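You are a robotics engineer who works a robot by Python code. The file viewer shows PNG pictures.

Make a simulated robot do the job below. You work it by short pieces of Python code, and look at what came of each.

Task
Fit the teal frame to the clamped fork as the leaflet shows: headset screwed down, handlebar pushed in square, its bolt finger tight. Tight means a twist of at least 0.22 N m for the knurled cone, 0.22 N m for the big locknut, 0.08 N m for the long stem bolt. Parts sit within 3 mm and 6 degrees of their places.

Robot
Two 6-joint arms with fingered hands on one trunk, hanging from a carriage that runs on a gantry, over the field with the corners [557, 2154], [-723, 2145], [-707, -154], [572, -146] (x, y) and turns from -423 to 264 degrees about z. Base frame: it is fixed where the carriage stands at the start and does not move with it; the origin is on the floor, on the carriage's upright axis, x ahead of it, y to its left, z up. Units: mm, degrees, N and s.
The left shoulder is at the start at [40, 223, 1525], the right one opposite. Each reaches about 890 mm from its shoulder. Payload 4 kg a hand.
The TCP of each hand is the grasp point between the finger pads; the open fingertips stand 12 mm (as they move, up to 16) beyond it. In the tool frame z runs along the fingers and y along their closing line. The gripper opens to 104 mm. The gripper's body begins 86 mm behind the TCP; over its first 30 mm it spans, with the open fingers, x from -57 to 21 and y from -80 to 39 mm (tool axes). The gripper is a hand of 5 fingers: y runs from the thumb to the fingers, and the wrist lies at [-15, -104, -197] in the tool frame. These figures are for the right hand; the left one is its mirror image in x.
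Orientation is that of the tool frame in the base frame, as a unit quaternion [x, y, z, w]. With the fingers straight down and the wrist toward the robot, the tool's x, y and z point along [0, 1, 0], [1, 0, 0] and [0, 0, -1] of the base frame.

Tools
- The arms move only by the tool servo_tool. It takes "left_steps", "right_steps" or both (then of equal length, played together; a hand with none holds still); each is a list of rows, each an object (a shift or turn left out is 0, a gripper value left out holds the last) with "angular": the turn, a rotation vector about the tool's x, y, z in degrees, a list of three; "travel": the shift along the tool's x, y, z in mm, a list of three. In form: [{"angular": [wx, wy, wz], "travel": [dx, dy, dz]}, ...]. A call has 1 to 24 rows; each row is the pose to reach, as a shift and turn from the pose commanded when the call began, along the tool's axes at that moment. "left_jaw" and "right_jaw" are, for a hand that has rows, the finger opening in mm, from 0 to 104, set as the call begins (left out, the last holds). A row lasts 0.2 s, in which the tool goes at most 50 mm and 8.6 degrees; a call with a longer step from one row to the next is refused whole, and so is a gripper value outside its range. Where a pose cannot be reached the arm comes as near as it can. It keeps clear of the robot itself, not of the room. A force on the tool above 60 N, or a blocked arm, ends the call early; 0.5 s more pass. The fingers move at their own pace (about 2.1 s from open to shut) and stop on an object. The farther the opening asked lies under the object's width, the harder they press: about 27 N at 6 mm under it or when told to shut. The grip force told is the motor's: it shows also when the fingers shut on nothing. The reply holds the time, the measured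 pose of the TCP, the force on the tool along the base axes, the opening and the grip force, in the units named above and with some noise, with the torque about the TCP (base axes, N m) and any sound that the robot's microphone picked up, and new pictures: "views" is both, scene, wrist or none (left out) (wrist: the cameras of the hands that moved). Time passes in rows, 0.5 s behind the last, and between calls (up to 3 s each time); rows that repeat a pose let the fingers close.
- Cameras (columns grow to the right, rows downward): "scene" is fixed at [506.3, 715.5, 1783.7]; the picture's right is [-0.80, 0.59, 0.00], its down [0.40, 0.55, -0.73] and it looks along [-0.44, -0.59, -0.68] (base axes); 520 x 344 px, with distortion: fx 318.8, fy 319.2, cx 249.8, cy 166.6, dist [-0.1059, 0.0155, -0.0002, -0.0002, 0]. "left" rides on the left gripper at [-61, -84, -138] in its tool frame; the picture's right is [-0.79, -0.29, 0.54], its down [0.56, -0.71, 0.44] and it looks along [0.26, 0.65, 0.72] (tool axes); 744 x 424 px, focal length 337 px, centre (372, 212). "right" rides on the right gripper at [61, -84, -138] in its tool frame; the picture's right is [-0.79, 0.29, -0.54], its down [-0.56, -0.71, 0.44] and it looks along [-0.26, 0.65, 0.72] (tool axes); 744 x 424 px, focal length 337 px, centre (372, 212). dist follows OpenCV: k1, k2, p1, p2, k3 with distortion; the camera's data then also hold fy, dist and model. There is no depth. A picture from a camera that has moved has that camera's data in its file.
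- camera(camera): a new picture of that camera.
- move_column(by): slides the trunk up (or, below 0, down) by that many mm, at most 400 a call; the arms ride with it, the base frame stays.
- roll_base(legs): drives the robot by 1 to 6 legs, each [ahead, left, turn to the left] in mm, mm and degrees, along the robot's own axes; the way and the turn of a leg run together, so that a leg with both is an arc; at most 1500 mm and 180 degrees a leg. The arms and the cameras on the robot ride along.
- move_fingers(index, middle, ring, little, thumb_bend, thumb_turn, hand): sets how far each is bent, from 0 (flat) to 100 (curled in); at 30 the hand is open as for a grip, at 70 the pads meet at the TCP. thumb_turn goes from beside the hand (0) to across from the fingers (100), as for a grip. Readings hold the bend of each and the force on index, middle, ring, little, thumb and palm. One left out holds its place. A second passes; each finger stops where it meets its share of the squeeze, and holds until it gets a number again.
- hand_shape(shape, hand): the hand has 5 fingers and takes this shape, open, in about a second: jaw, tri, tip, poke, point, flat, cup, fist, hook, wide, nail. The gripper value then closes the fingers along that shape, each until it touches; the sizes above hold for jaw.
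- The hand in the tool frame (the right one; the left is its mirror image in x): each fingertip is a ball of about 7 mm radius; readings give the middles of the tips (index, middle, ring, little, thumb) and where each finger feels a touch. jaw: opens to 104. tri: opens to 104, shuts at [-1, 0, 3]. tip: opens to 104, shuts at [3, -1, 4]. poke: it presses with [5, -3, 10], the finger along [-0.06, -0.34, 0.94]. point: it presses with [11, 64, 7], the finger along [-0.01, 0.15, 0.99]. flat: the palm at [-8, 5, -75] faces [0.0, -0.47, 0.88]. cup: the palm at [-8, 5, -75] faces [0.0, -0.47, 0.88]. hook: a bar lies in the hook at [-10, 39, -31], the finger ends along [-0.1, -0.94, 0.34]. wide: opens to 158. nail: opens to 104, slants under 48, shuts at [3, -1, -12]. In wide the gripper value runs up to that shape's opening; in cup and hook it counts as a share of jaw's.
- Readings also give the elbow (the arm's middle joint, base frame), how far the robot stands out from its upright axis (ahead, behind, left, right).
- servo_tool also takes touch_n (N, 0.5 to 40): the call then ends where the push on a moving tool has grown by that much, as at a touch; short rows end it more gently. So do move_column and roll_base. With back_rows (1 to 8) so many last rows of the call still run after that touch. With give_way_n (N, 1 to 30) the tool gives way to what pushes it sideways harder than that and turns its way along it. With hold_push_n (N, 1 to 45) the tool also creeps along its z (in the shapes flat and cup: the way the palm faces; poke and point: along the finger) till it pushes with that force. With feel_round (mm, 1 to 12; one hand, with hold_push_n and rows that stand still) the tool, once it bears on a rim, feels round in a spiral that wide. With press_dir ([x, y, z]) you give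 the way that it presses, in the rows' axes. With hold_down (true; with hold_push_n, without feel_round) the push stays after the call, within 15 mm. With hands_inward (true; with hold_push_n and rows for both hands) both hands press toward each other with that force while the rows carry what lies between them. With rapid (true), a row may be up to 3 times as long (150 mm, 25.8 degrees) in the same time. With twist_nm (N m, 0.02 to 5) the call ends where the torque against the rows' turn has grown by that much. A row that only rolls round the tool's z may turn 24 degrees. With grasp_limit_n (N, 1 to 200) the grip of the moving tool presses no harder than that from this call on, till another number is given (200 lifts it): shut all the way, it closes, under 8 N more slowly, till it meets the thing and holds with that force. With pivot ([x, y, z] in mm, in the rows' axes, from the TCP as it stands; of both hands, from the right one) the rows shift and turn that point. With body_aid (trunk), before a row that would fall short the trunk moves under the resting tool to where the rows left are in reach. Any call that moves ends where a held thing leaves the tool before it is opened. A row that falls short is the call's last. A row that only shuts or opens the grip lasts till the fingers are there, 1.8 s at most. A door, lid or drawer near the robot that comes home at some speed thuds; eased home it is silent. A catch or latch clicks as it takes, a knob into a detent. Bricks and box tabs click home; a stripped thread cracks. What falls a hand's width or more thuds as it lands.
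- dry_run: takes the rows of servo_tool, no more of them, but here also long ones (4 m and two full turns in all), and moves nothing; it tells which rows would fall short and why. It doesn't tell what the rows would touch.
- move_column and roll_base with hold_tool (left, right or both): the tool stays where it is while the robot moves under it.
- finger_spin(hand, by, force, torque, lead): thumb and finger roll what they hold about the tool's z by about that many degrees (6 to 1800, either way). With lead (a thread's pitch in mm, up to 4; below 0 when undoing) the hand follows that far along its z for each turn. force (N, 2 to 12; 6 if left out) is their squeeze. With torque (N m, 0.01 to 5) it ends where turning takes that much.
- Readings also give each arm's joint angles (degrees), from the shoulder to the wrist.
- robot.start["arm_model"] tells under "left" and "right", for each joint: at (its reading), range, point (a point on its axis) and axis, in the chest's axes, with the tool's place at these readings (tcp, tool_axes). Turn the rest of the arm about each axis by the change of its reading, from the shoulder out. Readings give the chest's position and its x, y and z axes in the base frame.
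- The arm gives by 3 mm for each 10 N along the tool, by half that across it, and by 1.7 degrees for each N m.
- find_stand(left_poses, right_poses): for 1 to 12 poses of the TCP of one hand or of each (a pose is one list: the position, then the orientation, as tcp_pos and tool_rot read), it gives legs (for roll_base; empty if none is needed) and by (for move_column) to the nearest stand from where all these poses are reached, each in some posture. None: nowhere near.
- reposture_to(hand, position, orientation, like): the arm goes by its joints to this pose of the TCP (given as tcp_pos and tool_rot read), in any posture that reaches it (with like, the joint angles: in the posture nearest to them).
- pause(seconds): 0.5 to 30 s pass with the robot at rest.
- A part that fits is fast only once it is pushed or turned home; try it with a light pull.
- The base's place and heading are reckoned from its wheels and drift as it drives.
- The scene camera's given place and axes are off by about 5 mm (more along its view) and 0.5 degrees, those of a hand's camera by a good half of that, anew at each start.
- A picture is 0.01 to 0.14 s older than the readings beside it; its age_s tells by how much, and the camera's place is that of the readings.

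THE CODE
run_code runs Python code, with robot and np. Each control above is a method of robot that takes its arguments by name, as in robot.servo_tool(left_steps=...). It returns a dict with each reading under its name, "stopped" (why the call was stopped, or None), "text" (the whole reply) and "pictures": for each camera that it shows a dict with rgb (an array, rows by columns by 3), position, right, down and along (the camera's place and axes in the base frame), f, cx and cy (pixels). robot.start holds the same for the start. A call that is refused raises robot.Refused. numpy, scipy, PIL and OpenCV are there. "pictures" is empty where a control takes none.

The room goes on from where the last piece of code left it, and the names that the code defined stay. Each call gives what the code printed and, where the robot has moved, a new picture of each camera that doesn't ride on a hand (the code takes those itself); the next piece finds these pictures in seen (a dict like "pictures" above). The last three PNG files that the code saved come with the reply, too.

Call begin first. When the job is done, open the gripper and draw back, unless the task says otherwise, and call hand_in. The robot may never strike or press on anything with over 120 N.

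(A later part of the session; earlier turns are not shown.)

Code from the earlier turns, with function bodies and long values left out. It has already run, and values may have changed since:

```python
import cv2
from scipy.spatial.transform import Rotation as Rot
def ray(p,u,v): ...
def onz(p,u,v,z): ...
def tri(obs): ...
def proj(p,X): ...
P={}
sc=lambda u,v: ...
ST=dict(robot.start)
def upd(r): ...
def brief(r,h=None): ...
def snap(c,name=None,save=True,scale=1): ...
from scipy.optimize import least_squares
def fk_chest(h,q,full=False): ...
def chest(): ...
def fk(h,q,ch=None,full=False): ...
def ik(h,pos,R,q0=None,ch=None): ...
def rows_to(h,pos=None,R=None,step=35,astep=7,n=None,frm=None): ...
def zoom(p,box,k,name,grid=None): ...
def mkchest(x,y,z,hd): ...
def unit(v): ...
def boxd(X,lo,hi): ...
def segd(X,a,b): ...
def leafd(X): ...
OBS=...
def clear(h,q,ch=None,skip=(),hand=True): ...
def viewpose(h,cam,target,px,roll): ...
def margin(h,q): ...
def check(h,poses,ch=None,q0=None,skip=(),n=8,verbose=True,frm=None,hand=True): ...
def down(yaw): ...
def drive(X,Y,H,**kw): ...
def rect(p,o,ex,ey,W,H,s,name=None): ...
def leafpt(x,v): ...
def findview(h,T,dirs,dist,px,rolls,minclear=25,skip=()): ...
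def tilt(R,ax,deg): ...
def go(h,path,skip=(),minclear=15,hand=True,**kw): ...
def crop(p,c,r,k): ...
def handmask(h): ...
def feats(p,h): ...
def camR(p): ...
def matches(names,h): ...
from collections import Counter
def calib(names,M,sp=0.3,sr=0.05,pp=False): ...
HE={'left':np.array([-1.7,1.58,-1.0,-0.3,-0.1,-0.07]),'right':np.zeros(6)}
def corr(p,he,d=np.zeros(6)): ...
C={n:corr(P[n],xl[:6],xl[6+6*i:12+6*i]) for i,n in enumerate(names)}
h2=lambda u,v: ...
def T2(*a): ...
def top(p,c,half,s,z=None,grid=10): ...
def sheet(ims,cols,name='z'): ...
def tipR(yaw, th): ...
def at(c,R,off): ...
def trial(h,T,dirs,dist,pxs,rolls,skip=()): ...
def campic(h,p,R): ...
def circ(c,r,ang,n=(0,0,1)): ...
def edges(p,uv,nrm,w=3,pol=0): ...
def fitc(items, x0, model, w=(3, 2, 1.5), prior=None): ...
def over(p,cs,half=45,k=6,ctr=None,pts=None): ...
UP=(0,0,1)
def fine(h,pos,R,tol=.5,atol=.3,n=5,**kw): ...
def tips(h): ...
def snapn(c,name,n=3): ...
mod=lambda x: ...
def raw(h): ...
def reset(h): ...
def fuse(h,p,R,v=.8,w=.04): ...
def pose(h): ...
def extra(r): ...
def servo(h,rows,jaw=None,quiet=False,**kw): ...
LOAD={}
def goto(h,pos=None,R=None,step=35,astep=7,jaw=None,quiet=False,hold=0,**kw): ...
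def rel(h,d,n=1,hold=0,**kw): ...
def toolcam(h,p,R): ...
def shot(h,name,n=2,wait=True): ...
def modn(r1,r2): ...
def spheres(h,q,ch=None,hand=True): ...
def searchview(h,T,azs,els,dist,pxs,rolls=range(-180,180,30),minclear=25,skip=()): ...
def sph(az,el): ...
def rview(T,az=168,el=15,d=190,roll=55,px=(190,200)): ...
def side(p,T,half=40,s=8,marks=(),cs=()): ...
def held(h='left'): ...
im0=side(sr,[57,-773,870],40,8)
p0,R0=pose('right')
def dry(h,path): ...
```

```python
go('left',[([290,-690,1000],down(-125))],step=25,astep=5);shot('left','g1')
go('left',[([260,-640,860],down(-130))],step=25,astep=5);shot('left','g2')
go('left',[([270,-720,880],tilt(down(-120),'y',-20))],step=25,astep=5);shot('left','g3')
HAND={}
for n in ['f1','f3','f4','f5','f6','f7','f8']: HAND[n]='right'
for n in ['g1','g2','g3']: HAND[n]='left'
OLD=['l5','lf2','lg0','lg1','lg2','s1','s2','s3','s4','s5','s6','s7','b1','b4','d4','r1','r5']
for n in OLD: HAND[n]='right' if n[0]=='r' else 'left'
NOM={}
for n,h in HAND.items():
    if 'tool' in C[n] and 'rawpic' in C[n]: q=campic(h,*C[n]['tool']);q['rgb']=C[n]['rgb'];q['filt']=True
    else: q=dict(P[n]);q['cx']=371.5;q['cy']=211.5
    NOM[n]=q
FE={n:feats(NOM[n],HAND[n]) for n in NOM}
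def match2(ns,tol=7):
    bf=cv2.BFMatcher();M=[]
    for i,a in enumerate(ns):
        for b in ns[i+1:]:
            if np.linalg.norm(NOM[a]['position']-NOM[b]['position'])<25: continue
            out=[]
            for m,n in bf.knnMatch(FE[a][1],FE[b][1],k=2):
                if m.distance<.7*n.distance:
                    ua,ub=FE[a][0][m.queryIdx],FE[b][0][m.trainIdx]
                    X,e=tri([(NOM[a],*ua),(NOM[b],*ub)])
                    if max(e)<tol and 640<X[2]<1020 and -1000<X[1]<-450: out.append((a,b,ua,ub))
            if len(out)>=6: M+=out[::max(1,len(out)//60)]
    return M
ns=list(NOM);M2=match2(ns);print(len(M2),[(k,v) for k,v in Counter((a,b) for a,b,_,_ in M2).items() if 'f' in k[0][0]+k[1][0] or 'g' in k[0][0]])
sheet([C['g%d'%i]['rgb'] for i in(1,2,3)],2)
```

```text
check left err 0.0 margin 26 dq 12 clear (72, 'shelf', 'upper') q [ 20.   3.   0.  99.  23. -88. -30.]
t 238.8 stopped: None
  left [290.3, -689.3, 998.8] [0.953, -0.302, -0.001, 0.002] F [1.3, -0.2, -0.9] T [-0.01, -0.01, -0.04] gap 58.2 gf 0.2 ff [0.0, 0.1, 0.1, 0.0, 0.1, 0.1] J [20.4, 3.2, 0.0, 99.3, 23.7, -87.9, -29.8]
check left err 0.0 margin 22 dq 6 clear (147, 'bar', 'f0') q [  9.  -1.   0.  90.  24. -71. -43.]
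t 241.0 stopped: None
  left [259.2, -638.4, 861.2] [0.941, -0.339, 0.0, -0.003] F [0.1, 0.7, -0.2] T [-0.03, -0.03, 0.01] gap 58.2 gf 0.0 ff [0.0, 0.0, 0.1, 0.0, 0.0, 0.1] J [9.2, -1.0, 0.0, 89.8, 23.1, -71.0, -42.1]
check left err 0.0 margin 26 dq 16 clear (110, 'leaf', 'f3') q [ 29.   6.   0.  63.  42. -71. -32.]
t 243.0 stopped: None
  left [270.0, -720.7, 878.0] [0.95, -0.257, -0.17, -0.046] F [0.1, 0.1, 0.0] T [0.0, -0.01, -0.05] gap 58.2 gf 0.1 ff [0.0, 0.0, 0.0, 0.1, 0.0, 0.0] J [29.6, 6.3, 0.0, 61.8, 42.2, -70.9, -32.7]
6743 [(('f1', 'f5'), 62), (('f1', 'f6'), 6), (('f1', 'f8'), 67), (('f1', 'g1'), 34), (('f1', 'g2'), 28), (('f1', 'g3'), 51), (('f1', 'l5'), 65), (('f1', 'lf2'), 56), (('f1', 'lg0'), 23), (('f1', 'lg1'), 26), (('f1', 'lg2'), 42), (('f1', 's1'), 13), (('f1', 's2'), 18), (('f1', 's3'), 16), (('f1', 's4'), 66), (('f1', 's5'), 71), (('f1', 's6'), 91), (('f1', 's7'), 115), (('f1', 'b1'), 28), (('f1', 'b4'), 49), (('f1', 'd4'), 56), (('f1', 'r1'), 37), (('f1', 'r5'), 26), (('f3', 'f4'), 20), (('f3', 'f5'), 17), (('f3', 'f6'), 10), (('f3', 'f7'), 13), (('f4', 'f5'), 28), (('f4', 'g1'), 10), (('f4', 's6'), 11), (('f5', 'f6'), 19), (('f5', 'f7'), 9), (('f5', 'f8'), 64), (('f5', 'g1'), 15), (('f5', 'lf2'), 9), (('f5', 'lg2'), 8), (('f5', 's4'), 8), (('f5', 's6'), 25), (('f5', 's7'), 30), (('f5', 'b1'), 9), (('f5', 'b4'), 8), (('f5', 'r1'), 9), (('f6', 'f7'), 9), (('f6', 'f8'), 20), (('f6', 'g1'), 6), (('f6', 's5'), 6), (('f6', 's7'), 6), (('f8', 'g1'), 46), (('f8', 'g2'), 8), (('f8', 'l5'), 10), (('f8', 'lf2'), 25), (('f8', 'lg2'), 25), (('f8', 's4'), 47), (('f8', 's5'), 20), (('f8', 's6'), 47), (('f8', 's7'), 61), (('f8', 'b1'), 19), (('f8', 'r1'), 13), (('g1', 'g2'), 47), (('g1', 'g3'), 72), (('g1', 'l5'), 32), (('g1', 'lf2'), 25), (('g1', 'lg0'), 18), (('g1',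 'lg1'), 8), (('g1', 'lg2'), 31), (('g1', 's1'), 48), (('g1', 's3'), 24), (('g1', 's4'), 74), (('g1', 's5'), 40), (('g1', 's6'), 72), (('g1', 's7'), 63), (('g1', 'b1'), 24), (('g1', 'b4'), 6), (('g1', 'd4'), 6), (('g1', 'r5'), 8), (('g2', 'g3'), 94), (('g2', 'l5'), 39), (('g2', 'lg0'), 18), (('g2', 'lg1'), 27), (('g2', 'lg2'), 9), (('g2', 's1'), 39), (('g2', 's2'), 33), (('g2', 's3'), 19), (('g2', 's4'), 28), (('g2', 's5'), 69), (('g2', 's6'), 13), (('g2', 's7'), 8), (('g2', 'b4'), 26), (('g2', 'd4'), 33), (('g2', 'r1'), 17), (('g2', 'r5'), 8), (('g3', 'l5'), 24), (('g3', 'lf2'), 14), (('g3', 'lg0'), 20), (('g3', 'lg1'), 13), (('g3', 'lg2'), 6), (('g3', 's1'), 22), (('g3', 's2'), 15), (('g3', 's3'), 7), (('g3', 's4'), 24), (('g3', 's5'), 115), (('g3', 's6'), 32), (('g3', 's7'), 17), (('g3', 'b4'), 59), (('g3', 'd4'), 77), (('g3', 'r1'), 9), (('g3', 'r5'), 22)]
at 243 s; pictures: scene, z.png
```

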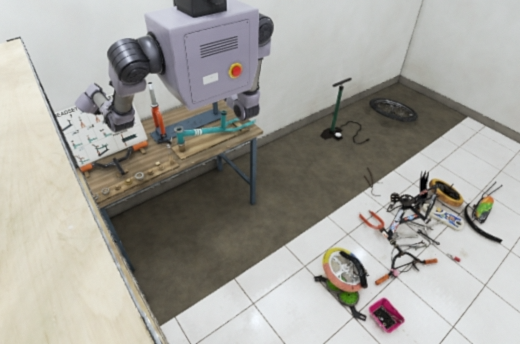

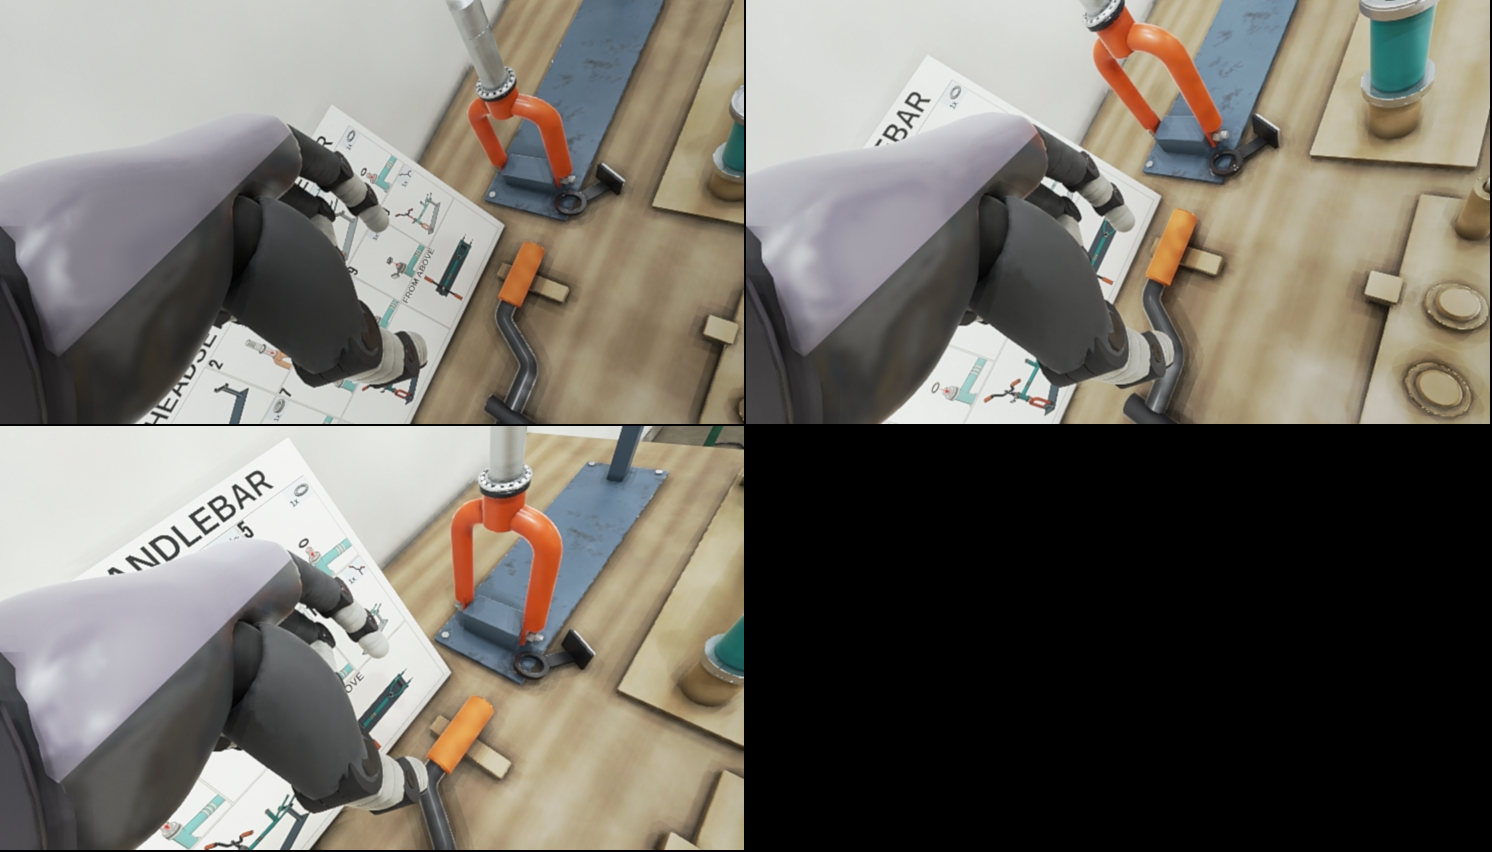

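```python
from scipy.sparse import lil_matrix
def calib2(ns,M,old):
    ix={n:i for i,n in enumerate(ns)};N=len(ns)
    ia=np.array([ix[m[0]] for m in M]);ib=np.array([ix[m[1]] for m in M]);ua=np.array([m[2] for m in M]);ub=np.array([m[3] for m in M])
    Rs=np.array([camR(NOM[n]).T for n in ns]);ps=np.array([NOM[n]['position'] for n in ns])
    isr=np.array([HAND[n]=='right' for n in ns]).astype(int);iso=np.array([n in old for n in ns])
    sp=np.array([.6 if NOM[n].get('filt') else .9 for n in ns])[:,None];sr_=np.array([.12 if NOM[n].get('filt') else .18 for n in ns])[:,None]
    f=lambda u:np.c_[(u[:,0]-371.5)/336.9,(u[:,1]-211.5)/336.9,np.ones(len(u))]
    fa,fb=f(ua),f(ub);O=np.array([57,-773,0.])
    def cams(x):
        he=x[:12].reshape(2,6)[isr];d=x[15:].reshape(-1,6)
        R=Rs@Rot.from_rotvec(np.radians(he[:,3:]+d[:,3:])).as_matrix();p=ps+np.einsum('nij,nj->ni',Rs,he[:,:3])+d[:,:3]
        Z=Rot.from_euler('z',x[14],degrees=True).as_matrix()
        R[iso]=Z@R[iso];p[iso]=(p[iso]-O)@Z.T+O+[x[12],x[13],0]
        return R,p,d
    def res(x):
        R,p,d=cams(x)
        da=np.einsum('nij,nj->ni',R[ia],fa);db=np.einsum('nij,nj->ni',R[ib],fb)
        t=p[ib]-p[ia];t/=np.linalg.norm(t,axis=1)[:,None]
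        na=np.cross(t,da);nb=np.cross(t,db)
        e=np.sum(na*db,1)/np.sqrt(np.sum(na**2,1)+np.sum(nb**2,1))*337
        e=np.sign(e)*np.sqrt(np.log1p((e/.35)**2))
        return np.r_[e,x[:12]/np.tile([3,3,4,.35,.35,.35],2),x[12:15]/[20,20,2],(d[:,:3]/sp).ravel(),(d[:,3:]/sr_).ravel()]
    s=least_squares(res,np.zeros(15+6*N),max_nfev=60)
    cov=np.linalg.inv(s.jac.T@s.jac);sd=np.sqrt(np.diag(cov))
    print('L',s.x[:6],sd[:6]);print('R',s.x[6:12],sd[6:12]);print('drift',s.x[12:15],sd[12:15],'med',np.median(np.abs(s.fun[:len(M)])))
    R,p,d=cams(s.x)
    out={}
    for i,n in enumerate(ns):
        q=dict(NOM[n]);q.update(position=p[i],right=R[i][:,0],down=R[i][:,1],along=R[i][:,2]);out[n]=q;print(n,d[i],end=' | ')
    return s.x,out
x2,B=calib2(ns,M2,OLD)
```

```text
L [-1.13  0.21 -0.04 -0.44 -0.27 -0.09] [0.46 0.52 0.67 0.05 0.07 0.06]
R [ 2.07 -1.06 -4.61  0.04  0.13  0.06] [0.7  0.63 0.83 0.07 0.08 0.07]
drift [ 0.23  0.86 -0.08] [0.58 0.52 0.06] med 0.4075422507856002
f1 [-0.44 -0.58 -0.42 -0.02 -0.   -0.07] | f3 [-0.4   0.09 -0.06 -0.06  0.    0.01] | f4 [-0.12  0.33 -0.12 -0.04 -0.03 -0.02] | f5 [0.19 0.35 0.51 0.03 0.   0.14] | f6 [-0.27  0.04 -0.22  0.06 -0.   -0.12] | f7 [ 0.4  -0.19 -0.07  0.01 -0.03 -0.06] | f8 [ 0.39 -0.27 -0.15 -0.05  0.04  0.1 ] | g1 [ 0.3  -0.22 -0.19 -0.04 -0.07  0.01] | g2 [ 0.06  0.63  0.26 -0.06 -0.   -0.14] | g3 [-0.11 -0.17  0.08  0.05  0.07  0.07] | l5 [-1.04  0.05  0.5   0.03  0.01 -0.02] | lf2 [-0.31  0.32  0.47  0.01  0.   -0.06] | lg0 [ 0.72 -0.37 -0.46  0.07  0.11  0.04] | lg1 [-0.57  0.75  0.44  0.01  0.02  0.03] | lg2 [-0.07 -0.51 -0.34  0.05 -0.09  0.05] | s1 [ 0.01  0.74 -0.09  0.09  0.02 -0.04] | s2 [-0.25  0.95  0.04 -0.05  0.2   0.06] | s3 [ 0.53 -0.87 -0.65 -0.16  0.02 -0.04] | s4 [ 0.03 -0.12 -0.1   0.05  0.03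  0.06] | s5 [ 0.24 -0.02 -0.19 -0.03  0.02  0.02] | s6 [-0.29 -1.24 -1.06 -0.06  0.13  0.06] | s7 [ 0.03  0.74 -0.75 -0.01 -0.02 -0.06] | b1 [ 0.96 -0.62  0.71 -0.06 -0.09 -0.05] | b4 [-0.29  0.43  0.04  0.08 -0.08  0.02] | d4 [ 0.06 -0.36 -0.13 -0.02 -0.06  0.05] | r1 [-0.11  0.68 -0.06  0.03  0.06  0.09] | r5 [-0.18 -0.32  0.81  0.05 -0.02 -0.07] |
at 243 s; pictures: none, as the robot has not moved
```

```python
HE['left']=x2[:6];HE['right']=x2[6:12]
def T1(*a): return tri([(B[n],u,v) for n,u,v in a])
print('steerer',tri([(B['s6'],*h2(954,80)),(B['s7'],*h2(979,399)),(B['r1'],207,212),(B['f1'],307,135)]))
print('head top',T1(('f1',141,399),('f6',188,39),('f8',190,141),('f5',16,136)))
print('seat top',T1(('f3',204,248),('f7',398,144)))
print('rest far cheek',T1(('f3',400,80),('f4',303,198),('f7',538,75)))
print('rest near cheek',T1(('f3',368,150),('f4',215,293),('f5',386,390)))
print('screw',T1(('f3',315,231),('f4',211,338),('f5',324,410)),T1(('f3',341,183),('f4',264,278)))
HT=T1(('f1',141,399),('f6',188,39),('f8',190,141),('f5',16,136))[0]
ims=[top(B[n],HT,32,6) for n in('f1','f6','f8')]+[side(B['f6'],HT-[0,0,55],64,3),side(B['s4'],HT-[0,0,55],64,3),side(B['g2'],HT-[0,0,55],64,3)]
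sheet(ims,3)
```

```text
steerer (array([  57.4 , -772.74, 1000.83]), [0.5, 0.3, 0.9, 0.6])
head top (array([  20.96, -574.43,  808.82]), [1.4, 2.0, 1.3, 2.4])
seat top (array([-256.85, -574.84,  808.81]), [1.1, 1.1])
rest far cheek (array([-313.58, -834.3 ,  854.57]), [1.6, 1.1, 2.0])
rest near cheek (array([-316.38, -713.32,  847.3 ]), [1.1, 1.1, 0.8])
screw (array([-343.03, -726.2 ,  670.91]), [0.2, 0.1, 0.2]) (array([-343.85, -826.41,  668.03]), [0.1, 0.1])
at 243 s; pictures: z.png
```

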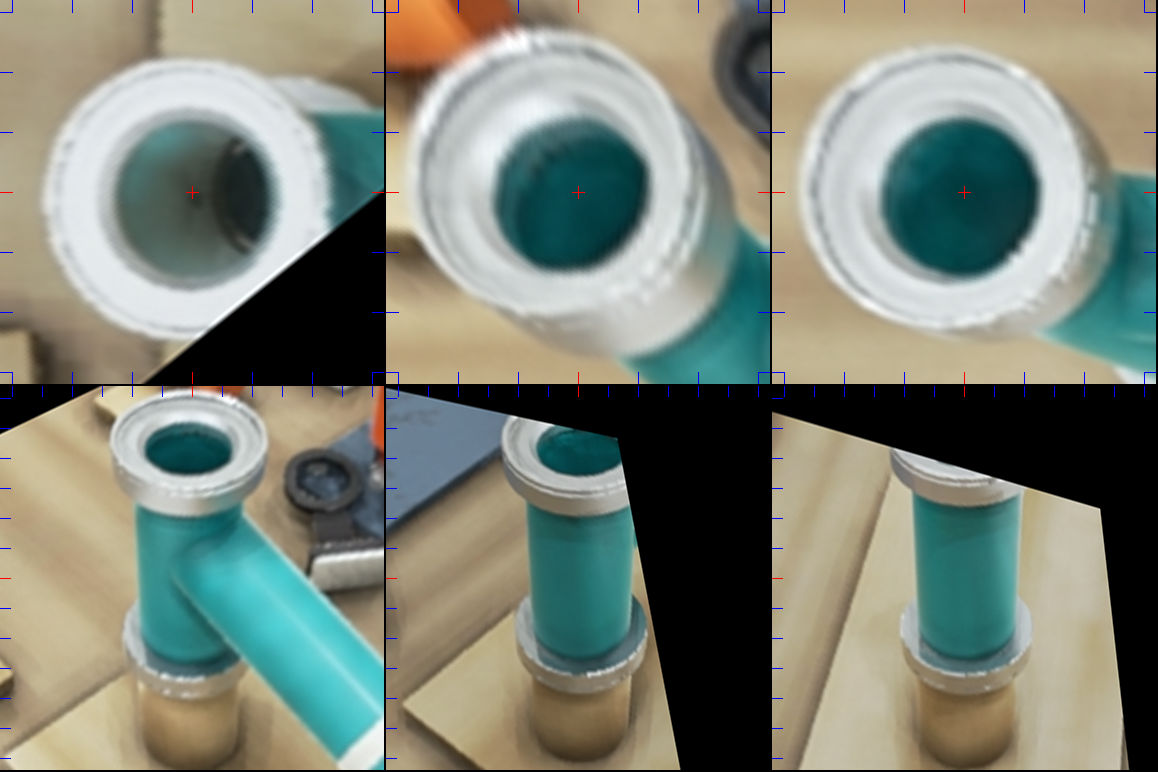

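```python
def silh(p,a,b,r,ts,sgn):
    a=np.array(a,float);b=np.array(b,float);X=a+np.array(ts)[:,None]*(b-a);u=unit(b-a)
    v=X-p['position'];v-=np.outer(v@u,u);D=np.linalg.norm(v,axis=1)[:,None];v/=D
    n=np.cross(u,v)*sgn;s=r/D
    return X+r*(n*np.sqrt(1-s*s)-v*s)
def fitcyl(items,x0,model,w=(5,3,2),prior=None):
    # items: (pic, cylinder index, ts, side); model(x)->list of (a,b,r)
    x=np.array(x0,float)
    for ww in w:
        obs=[];cs=model(x)
        for p,ci,ts,sg in items:
            a,b,r=cs[ci];ts=np.array(ts,float)
            uv=proj(p,silh(p,a,b,r,ts,sg));t=unit(uv[-1]-uv[0]);nr=np.tile([t[1],-t[0]],(len(ts),1))
            e,ok=edges(p,uv,nr,ww);obs.append((p,ci,ts[ok],sg,e[ok],nr[ok]))
        def res(x):
            cs=model(x);o=[np.sum((proj(p,silh(p,*cs[ci],ts,sg))-e)*nr,1) for p,ci,ts,sg,e,nr in obs if len(ts)]
            if prior is not None: o.append((x-np.array(x0))/np.array(prior)*.5)
            return np.concatenate(o)
        s=least_squares(res,x,loss='cauchy',f_scale=.5);x=s.x
    return x,float(np.median(np.abs(s.fun)))
def drawall(p,cyl=(),cs=(),pts=(),k=2):
    im=cv2.resize(p['rgb'],None,fx=k,fy=k,interpolation=cv2.INTER_CUBIC)
    def dot(U,col):
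        for u in U:
            if abs(u[0])<5000 and abs(u[1])<5000: cv2.circle(im,(int((u[0]+.5)*k),int((u[1]+.5)*k)),1,col,-1)
    for a,b,r in cyl:
        for sg in(1,-1): dot(proj(p,silh(p,a,b,r,np.linspace(0,1,25),sg)),(255,0,0))
    for c,r,n in cs: dot(proj(p,circ(c,r,np.arange(0,360,8.),n)),(0,0,255))
    for X in pts:
        u=proj(p,X)[0];cv2.drawMarker(im,(int((u[0]+.5)*k),int((u[1]+.5)*k)),(255,0,255),cv2.MARKER_CROSS,10,1)
    return im
x,e=fitc([(B[n],0,np.arange(-90,90,4.),0) for n in('f1','f6','f8','f5')]+[(B['f8'],0,np.arange(90,130,4.),0),(B['f1'],0,np.arange(-130,-90,4.),0)],[22,-574.4,812,23.3],lambda x:[(x[:3],x[3],UP)]);print(x,e);HT=x[:3];RC=x[3]
print('stripes',T1(('f5',76,271),('f6',249,176),('f7',220,35),('f8',217,289)))
print('bb',T1(('f3',168,288),('f6',338,322),('f7',326,193)))
sheet([drawall(B[n],[([0,-574.4,782],[-250,-574.8,728],16),([22,-574.4,725],[22,-574.4,800],18)],[(HT,RC,UP),([22,-574.4,715],23.3,UP)],k=1) for n in('f3','f6','f7','f8')],2)
```

```text
[  20.88 -573.36  814.45   23.22] 0.1941889610418327
stripes (array([ -80.32, -572.37,  750.29]), [1.6, 0.4, 3.5, 1.5])
bb (array([-244.49, -569.49,  706.75]), [1.1, 0.7, 1.8])
at 243 s; pictures: z.png
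```

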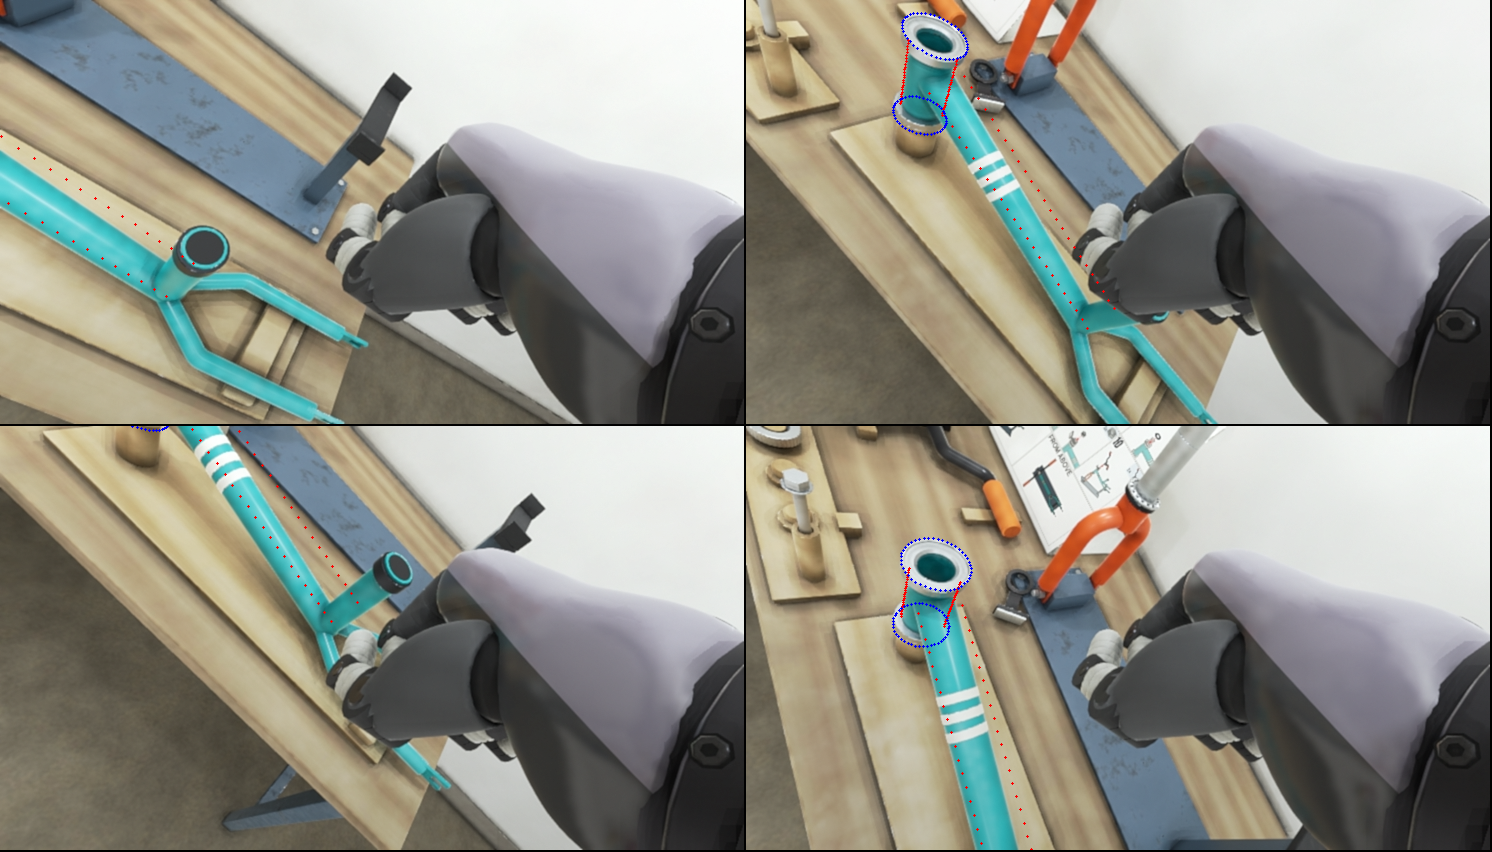

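```python
items=[]
for n,t0,t1 in (('f3',.45,.9),('f5',.15,.9),('f6',.2,.85),('f7',.3,.9),('f8',.15,.7)):
    for sg in(1,-1): items.append((B[n],0,np.linspace(t0,t1,30),sg))
mt=lambda x:[([0,x[0],x[1]],[-240,x[2],x[3]],x[4])]
xt,e=fitcyl(items,[-573,765,-574,702,17],mt,w=(12,8,4,2));print(xt,e,np.degrees(np.arctan((xt[1]-xt[3])/240)),np.degrees(np.arctan((xt[0]-xt[2])/240)))
xb,e=fitc([(B['f6'],0,np.arange(60,150,4.),0),(B['s4'],0,np.arange(-30,100,4.),0),(B['g2'],0,np.arange(-60,70,4.),0)],[21,-573.4,703],lambda x:[(x[:3],23.3,UP)],w=(4,2,1.5),prior=[1,1,20]);print(xb,e)
sheet([drawall(B[n],mt(xt),[(HT,RC,UP),(xb,23.3,UP)],k=1) for n in('f3','f6','f7','f8')]+[side(B[n],HT-[0,0,95],45,8,cs=[(xb,23.3,UP)]) for n in('s4','g2')],2)
```

```text
[-572.73  774.81 -574.41  695.93   15.2 ] 0.25887158784795783 18.1937160713219 0.40219642099667885
[  21.13 -574.01  702.49] 0.23286135371978625
at 243 s; pictures: none, as the robot has not moved
```

View /workdir/runs/start0/z.png

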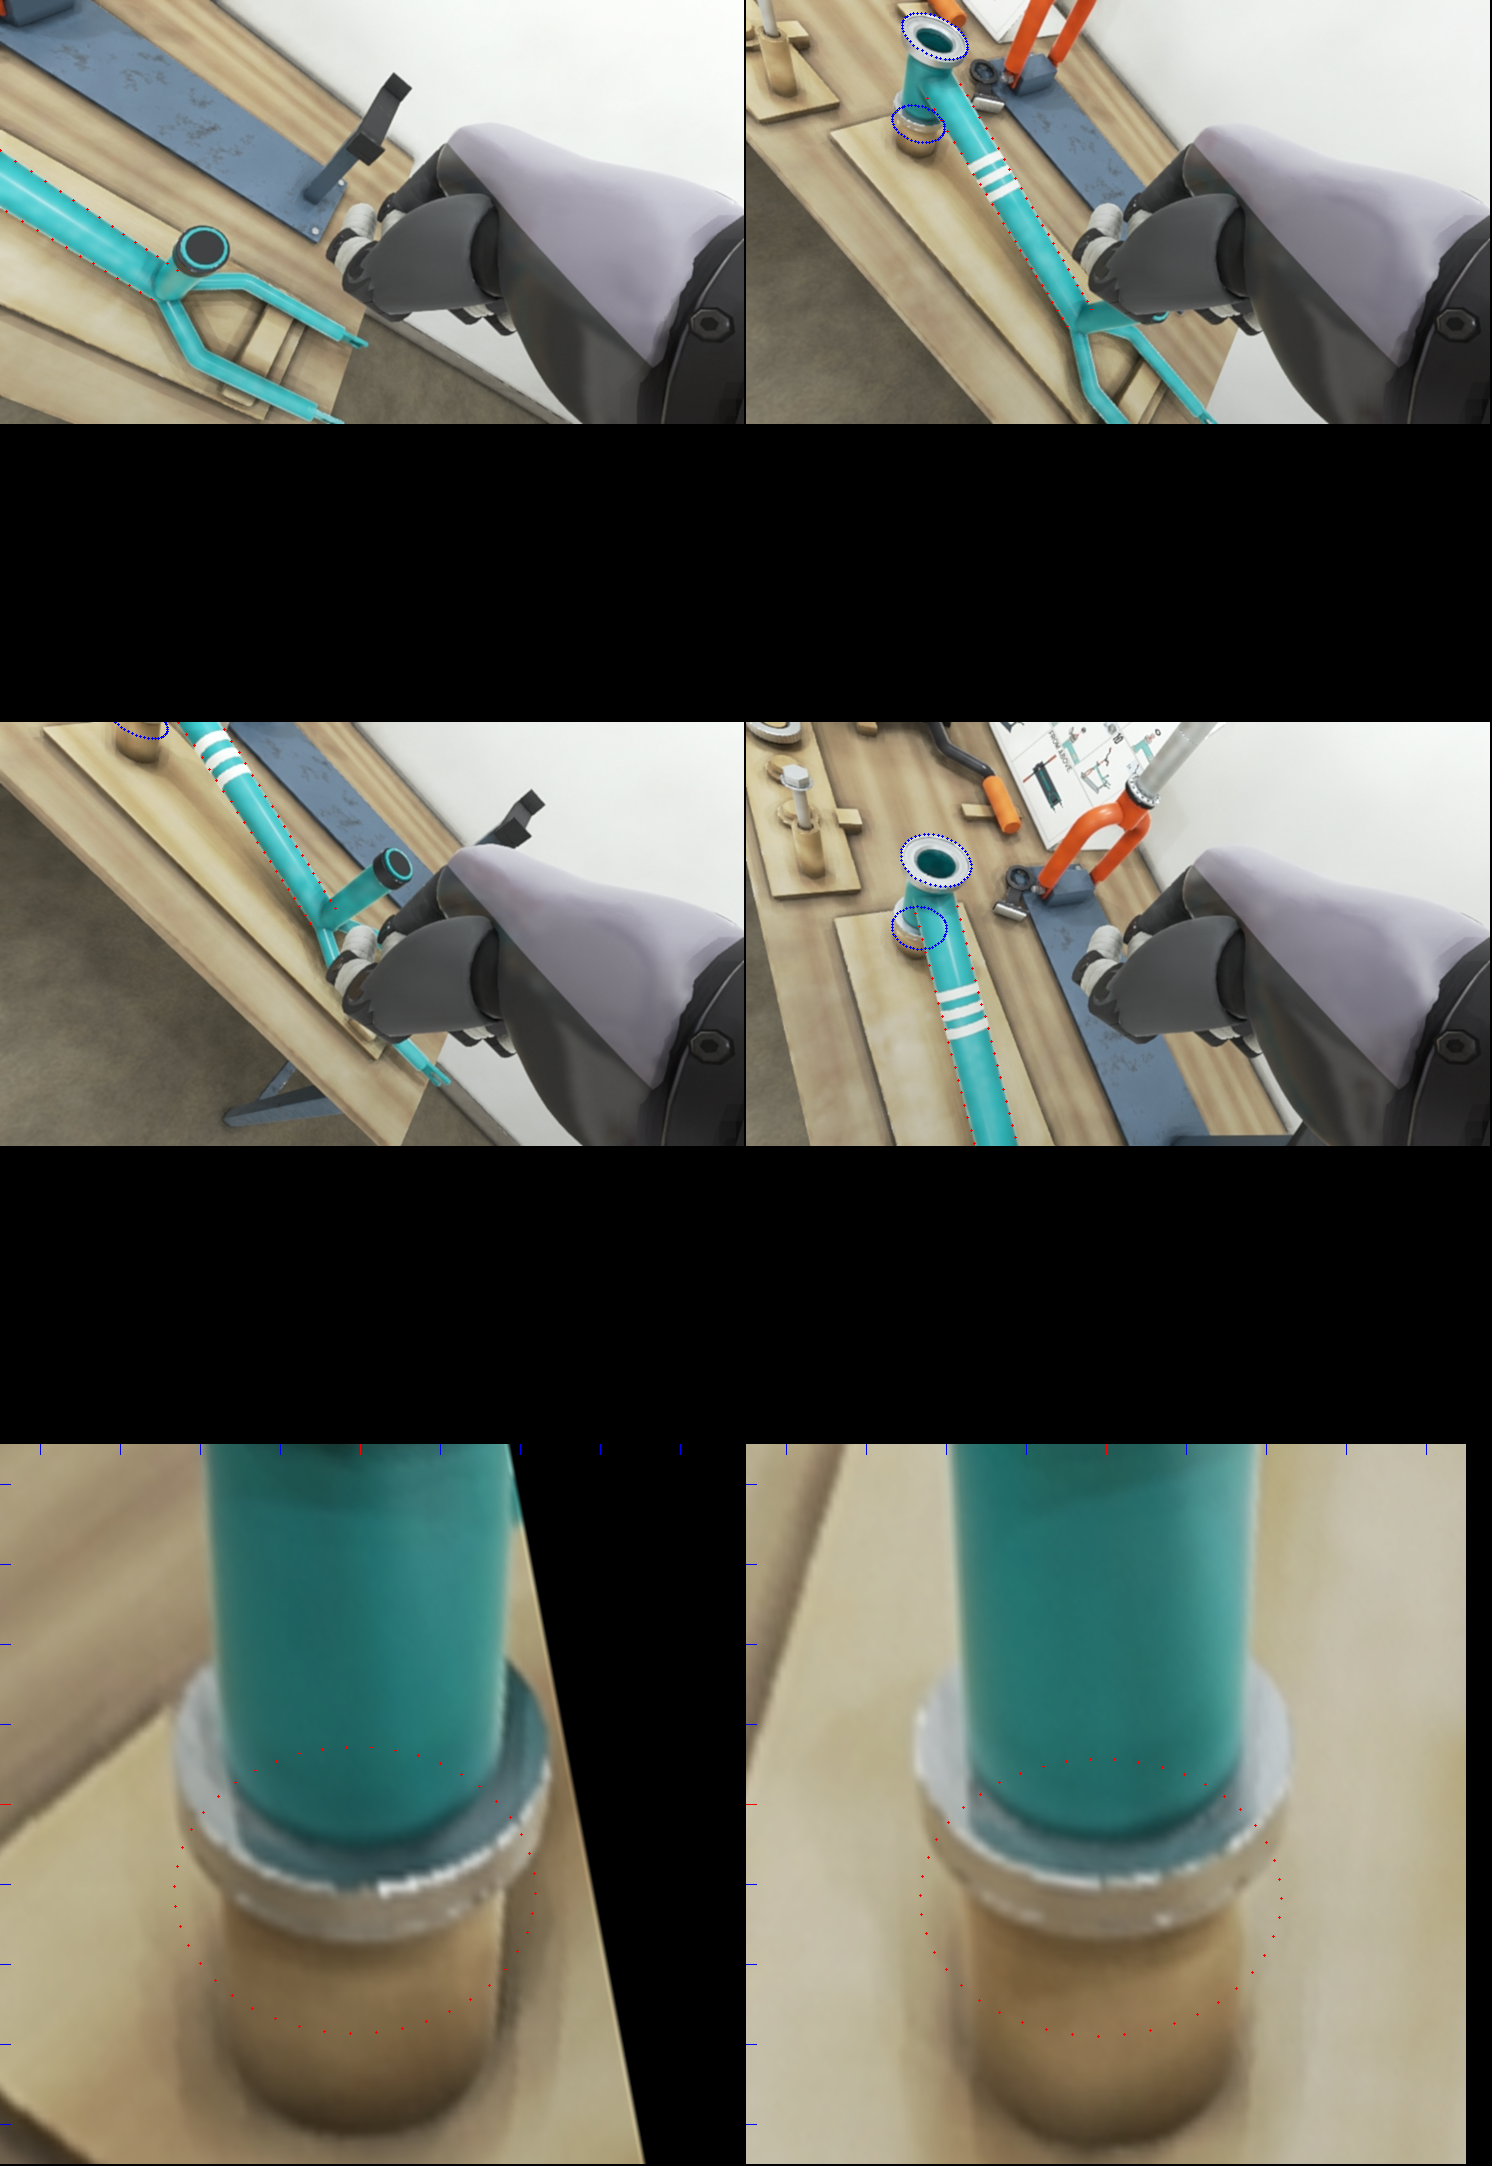

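```python
print('stay ends',T1(('f3',345,335),('f6',452,405)),T1(('f3',245,281),('f6',386,329)),T1(('f3',194,361),('f6',346,389)))
sheet([drawall(B['f3'],k=2)[:,:1000],drawall(B['f4'],k=2)[200:700,200:700]],2)
TA=np.array([0,xt[0],xt[1]]);TB=np.array([-240,xt[2],xt[3]]);tu=unit(TA-TB)
gy=unit(np.cross([0,0,-1.],tu));Rg=np.column_stack([tu,gy,np.cross(tu,gy)]);print(Rg)
GP=TA+(TB-TA)*(132/240)+Rg[:,2]*8;print(GP)
OBS['frame']=lambda X:np.minimum(np.minimum(segd(X,[21,-574,700],[21,-574,800])-24,segd(X,TA,[-400,-575,690])-16),segd(X,[-243,-574,700],[-257,-575,800])-17)
OBS['rest']=lambda X:boxd(X,[-335,-840,660],[-298,-708,858])
HB=np.array([21,-573.7,721.]);FT=np.array([57.4,-772.7,1001.])
sh=FT-HB
path=[(GP-Rg[:,2]*110,Rg),(GP,Rg),(GP+[0,0,300],Rg),(GP+sh+[0,0,20],Rg),(GP+sh-[0,0,131],Rg)]
print(dry('right',path));check('right',path,skip=('frame',))
for p,R in path: print(ik('right',p,R,[0,10,0,90,30,-60,0])[0])
```

```text
stay ends (array([-426.39, -624.23,  681.91]), [4.2, 4.2]) (array([-297.57, -615.62,  693.13]), [2.2, 2.2]) (array([-296.73, -531.42,  701.92]), [1.9, 1.9])
[[ 0.95  0.01  0.31]
 [ 0.01 -1.    0.  ]
 [ 0.31  0.   -0.95]]
[-129.5  -573.63  723.83]
every row is in reach
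right fingertips at the last pose, as now bent (base frame): [[-105.0, -767.0, 929.0], [-121.0, -766.0, 924.0], [-138.0, -763.0, 924.0], [-155.0, -763.0, 923.0], [-81.0, -791.0, 898.0]]
check right err 0.0 margin 16 dq 13 clear (71, 'bench', 'f3') q [ 27.  -5.   0.  61.  12. -51.   3.]
[ -7.48   3.63   0.    98.35  21.24 -53.64   0.94]
[ -1.96  -1.35   0.    74.02  23.19 -36.12  -8.8 ]
[ -0.83  -4.69   0.   128.49  10.81 -89.89   8.15]
[ 29.53  -7.11   0.    85.34   7.63 -76.78   8.32]
[ 27.4   -5.4    0.    61.32  11.79 -51.11   2.68]
at 243 s; pictures: scene
```

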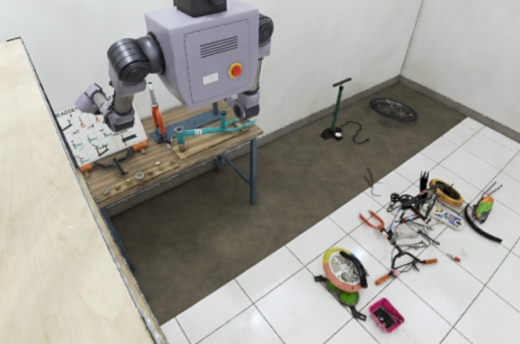

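```python
r=upd(robot.hand_shape(shape='jaw',hand='right'))
go('right',[(GP-Rg[:,2]*130,Rg)],jaw=66,step=20,astep=4)
goto('right',GP-Rg[:,2]*50,Rg,step=10,touch_n=3)
s=shot('right','h1');print(s['tips'])
sheet([drawall(s,mt(xt),[(HT,RC,UP)],s['tips'])],1)
```

```text
check right err 0.0 margin 24 dq 11 clear (45, 'frame', 'f3') q [ -8.   5.   0. 102.  22. -57.   3.]
t 247.2 stopped: None
  right [-171.2, -573.3, 846.7] [0.987, 0.003, 0.158, -0.002] F [0.1, 0.4, -0.4] T [0.0, -0.01, 0.0] gap 66.6 gf 0.0 ff [0.0, 0.0, 0.0, 0.1, 0.0, 0.0] J [-7.7, 5.1, 0.0, 101.8, 21.6, -56.8, 2.9]
t 250.9 stopped: None
  right [-146.0, -573.6, 772.4] [0.987, 0.003, 0.159, -0.002] F [0.3, -0.1, -0.8] T [-0.05, 0.02, 0.0] gap 66.6 gf 0.1 ff [0.0, 0.0, 0.0, 0.0, 0.0, 0.0] J [-5.2, 0.6, 0.0, 86.4, 21.4, -44.8, -3.9]
   est [-145.48 -573.68  771.77]
[[-135.59 -612.95  770.74]
 [-153.36 -613.76  764.26]
 [-172.63 -612.79  762.35]
 [-198.4  -614.87  766.5 ]
 [-144.66 -532.11  768.59]]
at 251 s; pictures: scene, z.png
```

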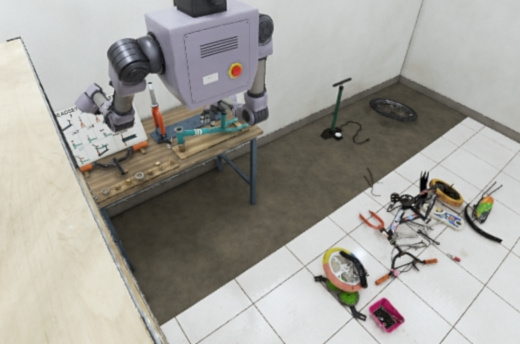

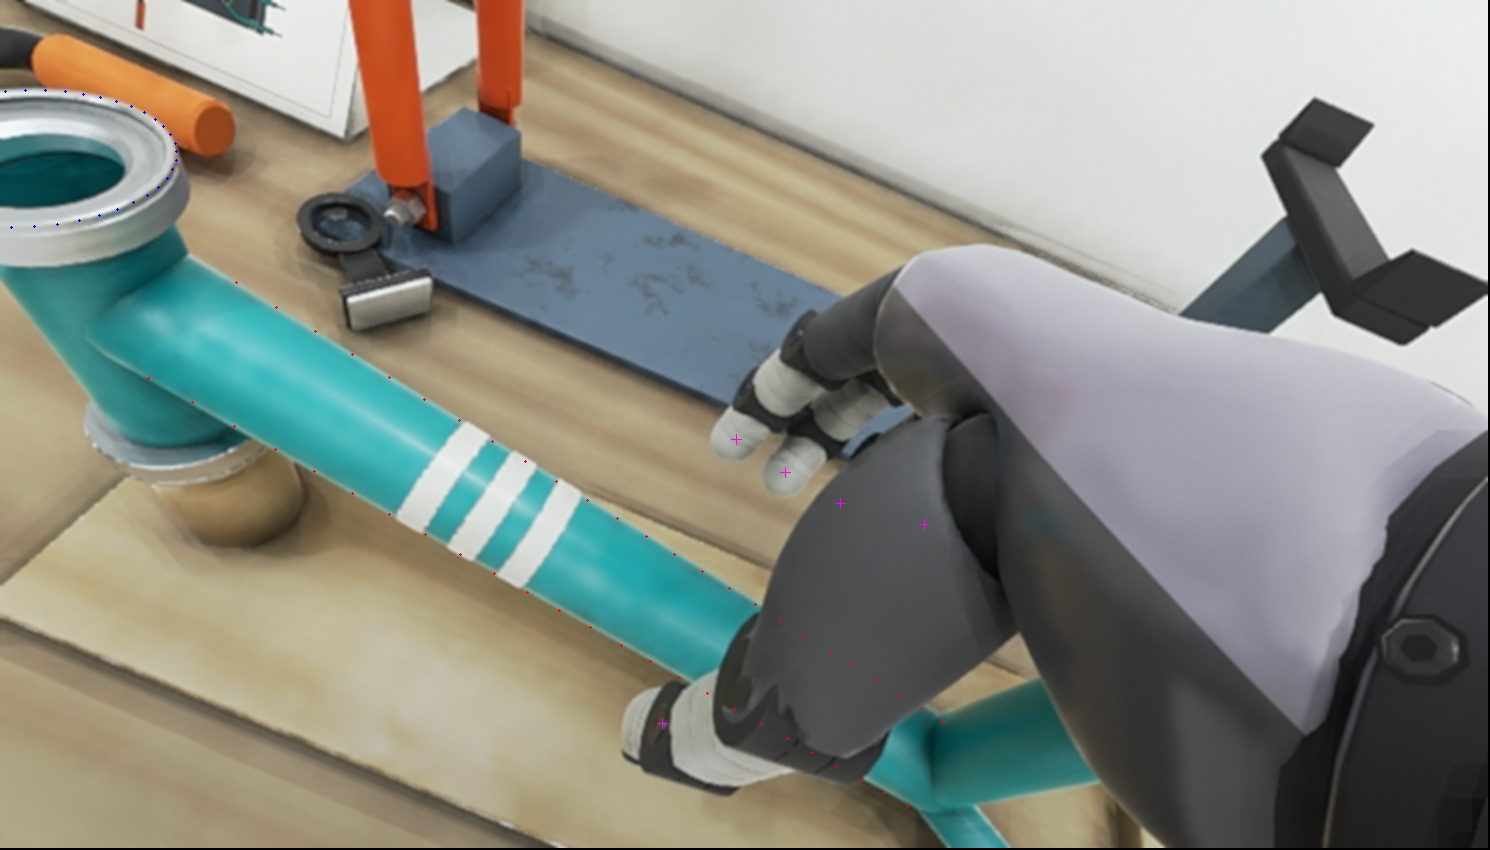

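```python
r=goto('right',GP,Rg,step=6,touch_n=3)
if not r['stopped']:
    s0=shot('right','h2')
    r=servo('right',[{}]*10,jaw=0,grasp_limit_n=200)
    print(r['right_fingertips'],r.get('right_touch'),r.get('right_mean force'))
    s=shot('right','h3')
    sheet([drawall(s0,mt(xt),[(HT,RC,UP)],k=1),drawall(s,mt(xt),[(HT,RC,UP)],k=1)],2)
```

```text
t 253.8 stopped: None
  right [-128.2, -575.7, 725.9] [0.987, 0.003, 0.159, -0.002] F [0.3, -0.3, 0.1] T [0.0, -0.02, -0.02] gap 66.6 gf 0.1 ff [0.0, 0.0, 0.0, 0.0, 0.1, 0.1] J [-1.8, -1.5, 0.0, 74.3, 22.7, -36.7, -8.3]
   est [-129.07 -574.32  724.51]
t 258.6 stopped: None
  right [-125.5, -573.4, 723.8] [0.987, 0.007, 0.16, -0.004] F [3.2, 1.1, -1.9] T [-0.04, -0.08, 0.2] gap 12.9 gf 27.5 ff [13.2, 1.9, 2.3, 5.5, 22.2, 0.0] J [-1.7, -1.5, 0.0, 73.8, 23.5, -36.5, -9.2]
   est [-128.61 -574.35  724.59]
[[6.6, 10.0, 3.1], [-10.4, 7.3, 1.7], [-26.8, 11.8, -0.1], [-47.1, 19.9, -12.4], [-0.3, -9.9, 1.0]] [[8.3, 17.4, -14.3], [-9.8, 8.3, -5.1], [-27.3, 10.8, -6.9], [-47.0, 15.4, -13.1], [0.1, -11.5, -11.7]] [0.91, -0.11, -0.72]
at 259 s; pictures: scene, z.png
```

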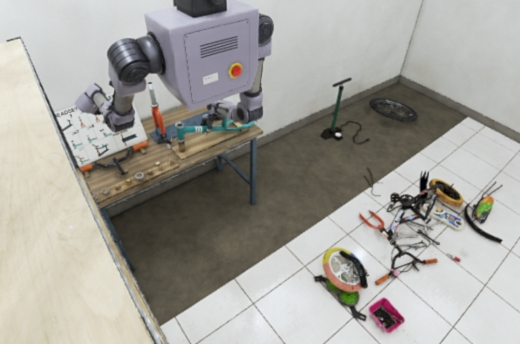

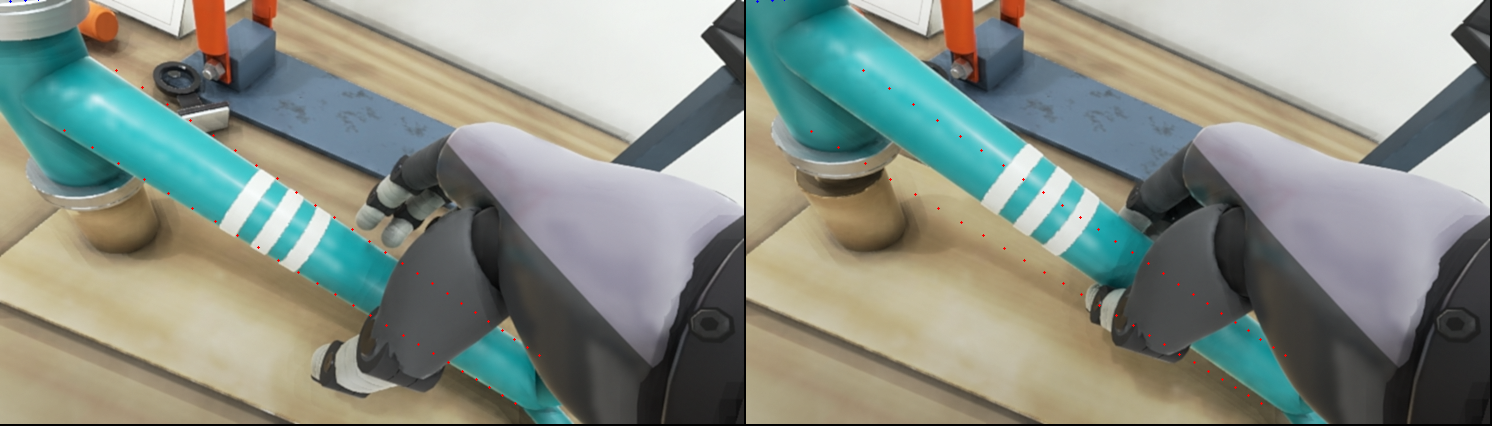

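```python
LOAD['right']=0
for k in range(4):
    r=rel('right',[0,0,12],4,hold=3,quiet=True)
    print(r['right_mean force'],r['right_wrist_torque'],r['right_finger forces'],r['right_finger_gap'])
    if np.linalg.norm(r['right_mean force'][:2])>5: break
print(r.get('right_touch'))
s=shot('right','h4')
go('left',[([260,-620,880],down(-135))],step=25,astep=5);sl=shot('left','h5')
sheet([s['rgb'],sl['rgb']],2)
```

```text
[-0.09, -0.21, -6.95] [0.01, -0.18, 0.12] [12.9, 1.2, 3.3, 4.3, 19.2, 0.0] 12.6
[-0.23, 0.17, -6.79] [-0.02, -0.15, 0.0] [13.9, 1.8, 3.2, 3.9, 21.4, 0.1] 10.0
[-0.5, -0.5, -7.22] [0.0, -0.23, 0.08] [12.4, 1.6, 3.5, 3.9, 19.1, 0.0] 9.9
[0.06, -0.16, -7.0] [0.06, -0.14, 0.04] [14.3, 0.1, 3.7, 3.3, 19.2, 0.0] 8.3
[[7.9, 16.2, -24.1], None, [-27.5, 8.3, -7.8], [-46.4, 12.9, -13.4], [-0.3, -12.2, -20.8]]
check left err 0.0 margin 23 dq 20 clear (142, 'shelf', 'upper') q [  7.   0.   0.  96.  26. -77. -45.]
t 269.6 stopped: None
  left [261.3, -622.1, 881.6] [0.924, -0.383, 0.001, 0.001] F [0.1, -0.4, -0.1] T [0.0, 0.01, 0.01] gap 58.2 gf 0.1 ff [0.0, 0.1, 0.0, 0.1, 0.0, 0.0] J [7.3, 0.3, 0.0, 96.1, 26.3, -76.8, -45.4]
at 270 s; pictures: scene, z.png
```

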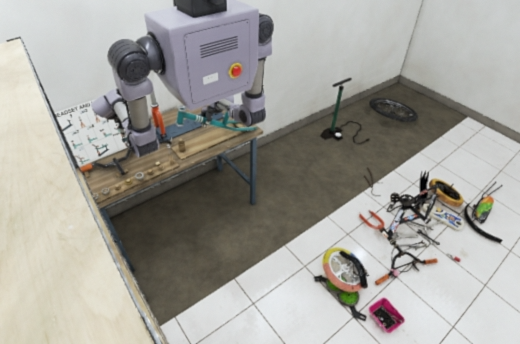

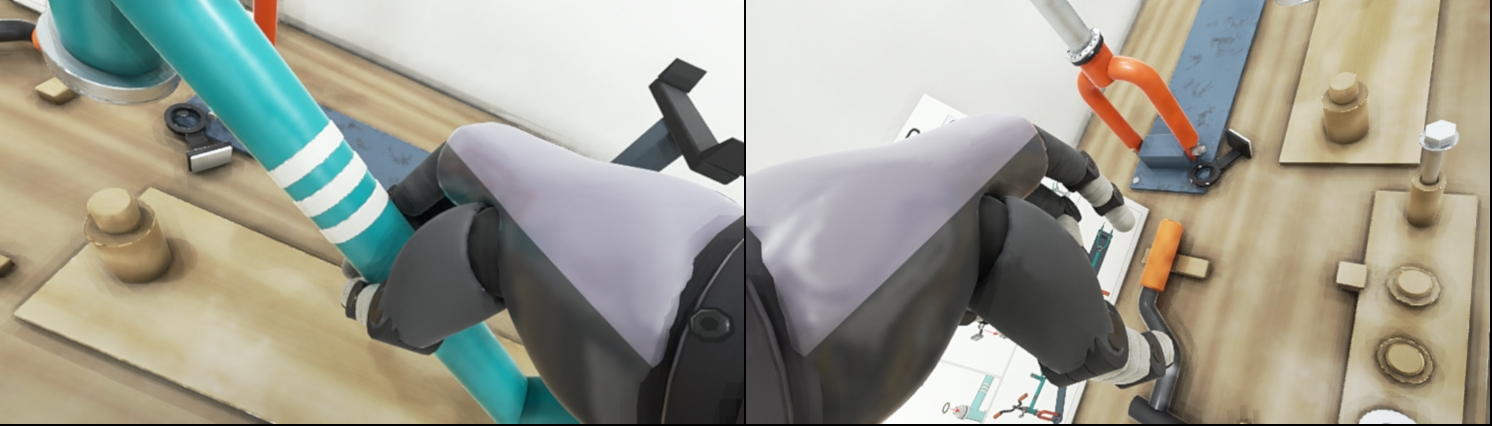

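```python
LOAD['right']=8
a=shot('right','h6');upd(robot.pause(seconds=4));b=shot('right','h7')
print(ST['right_finger forces'],ST['right_finger_gap'],ST.get('right_touch'),ST['right_ft_force'],ST['right_wrist_torque'])
g=lambda p:cv2.cvtColor(p['rgb'],cv2.COLOR_RGB2GRAY).astype(np.float32)
for p,q in((C['h4'],a),(a,b)): print(cv2.phaseCorrelate(g(p)[110:250,260:400],g(q)[110:250,260:400]))
go('left',[([280,-600,980],tilt(down(-135),'y',-15))],step=25,astep=5);sl=shot('left','h8')
sheet([b['rgb'],sl['rgb']],2)
```

```text
[15.3, 0.4, 2.0, 2.4, 19.8, 0.0] 6.7 [[8.2, 17.6, -24.1], [-10.8, 14.2, -14.8], [-28.0, 9.1, -8.2], [-46.6, 13.0, -14.2], [-1.3, -12.5, -21.1]] [-0.2, 0.2, -6.3] [0.0, -0.12, -0.02]
((0.8440192172408416, -0.5716133716351521), 0.8966512323161702)
((0.6648803442930813, 0.04389353668435092), 0.971442523561878)
check left err 0.0 margin 20 dq 12 clear (89, 'shelf', 'upper') q [ 11.  13.   0. 107.  48. -95. -26.]
t 277.4 stopped: None
  left [279.2, -599.6, 979.1] [0.917, -0.377, -0.119, -0.05] F [-0.5, -0.4, 0.6] T [-0.03, 0.0, 0.0] gap 58.2 gf 0.1 ff [0.0, 0.0, 0.0, 0.0, 0.0, 0.0] J [11.4, 12.6, 0.0, 106.9, 47.4, -94.6, -26.3]
at 278 s; pictures: scene, z.png
```

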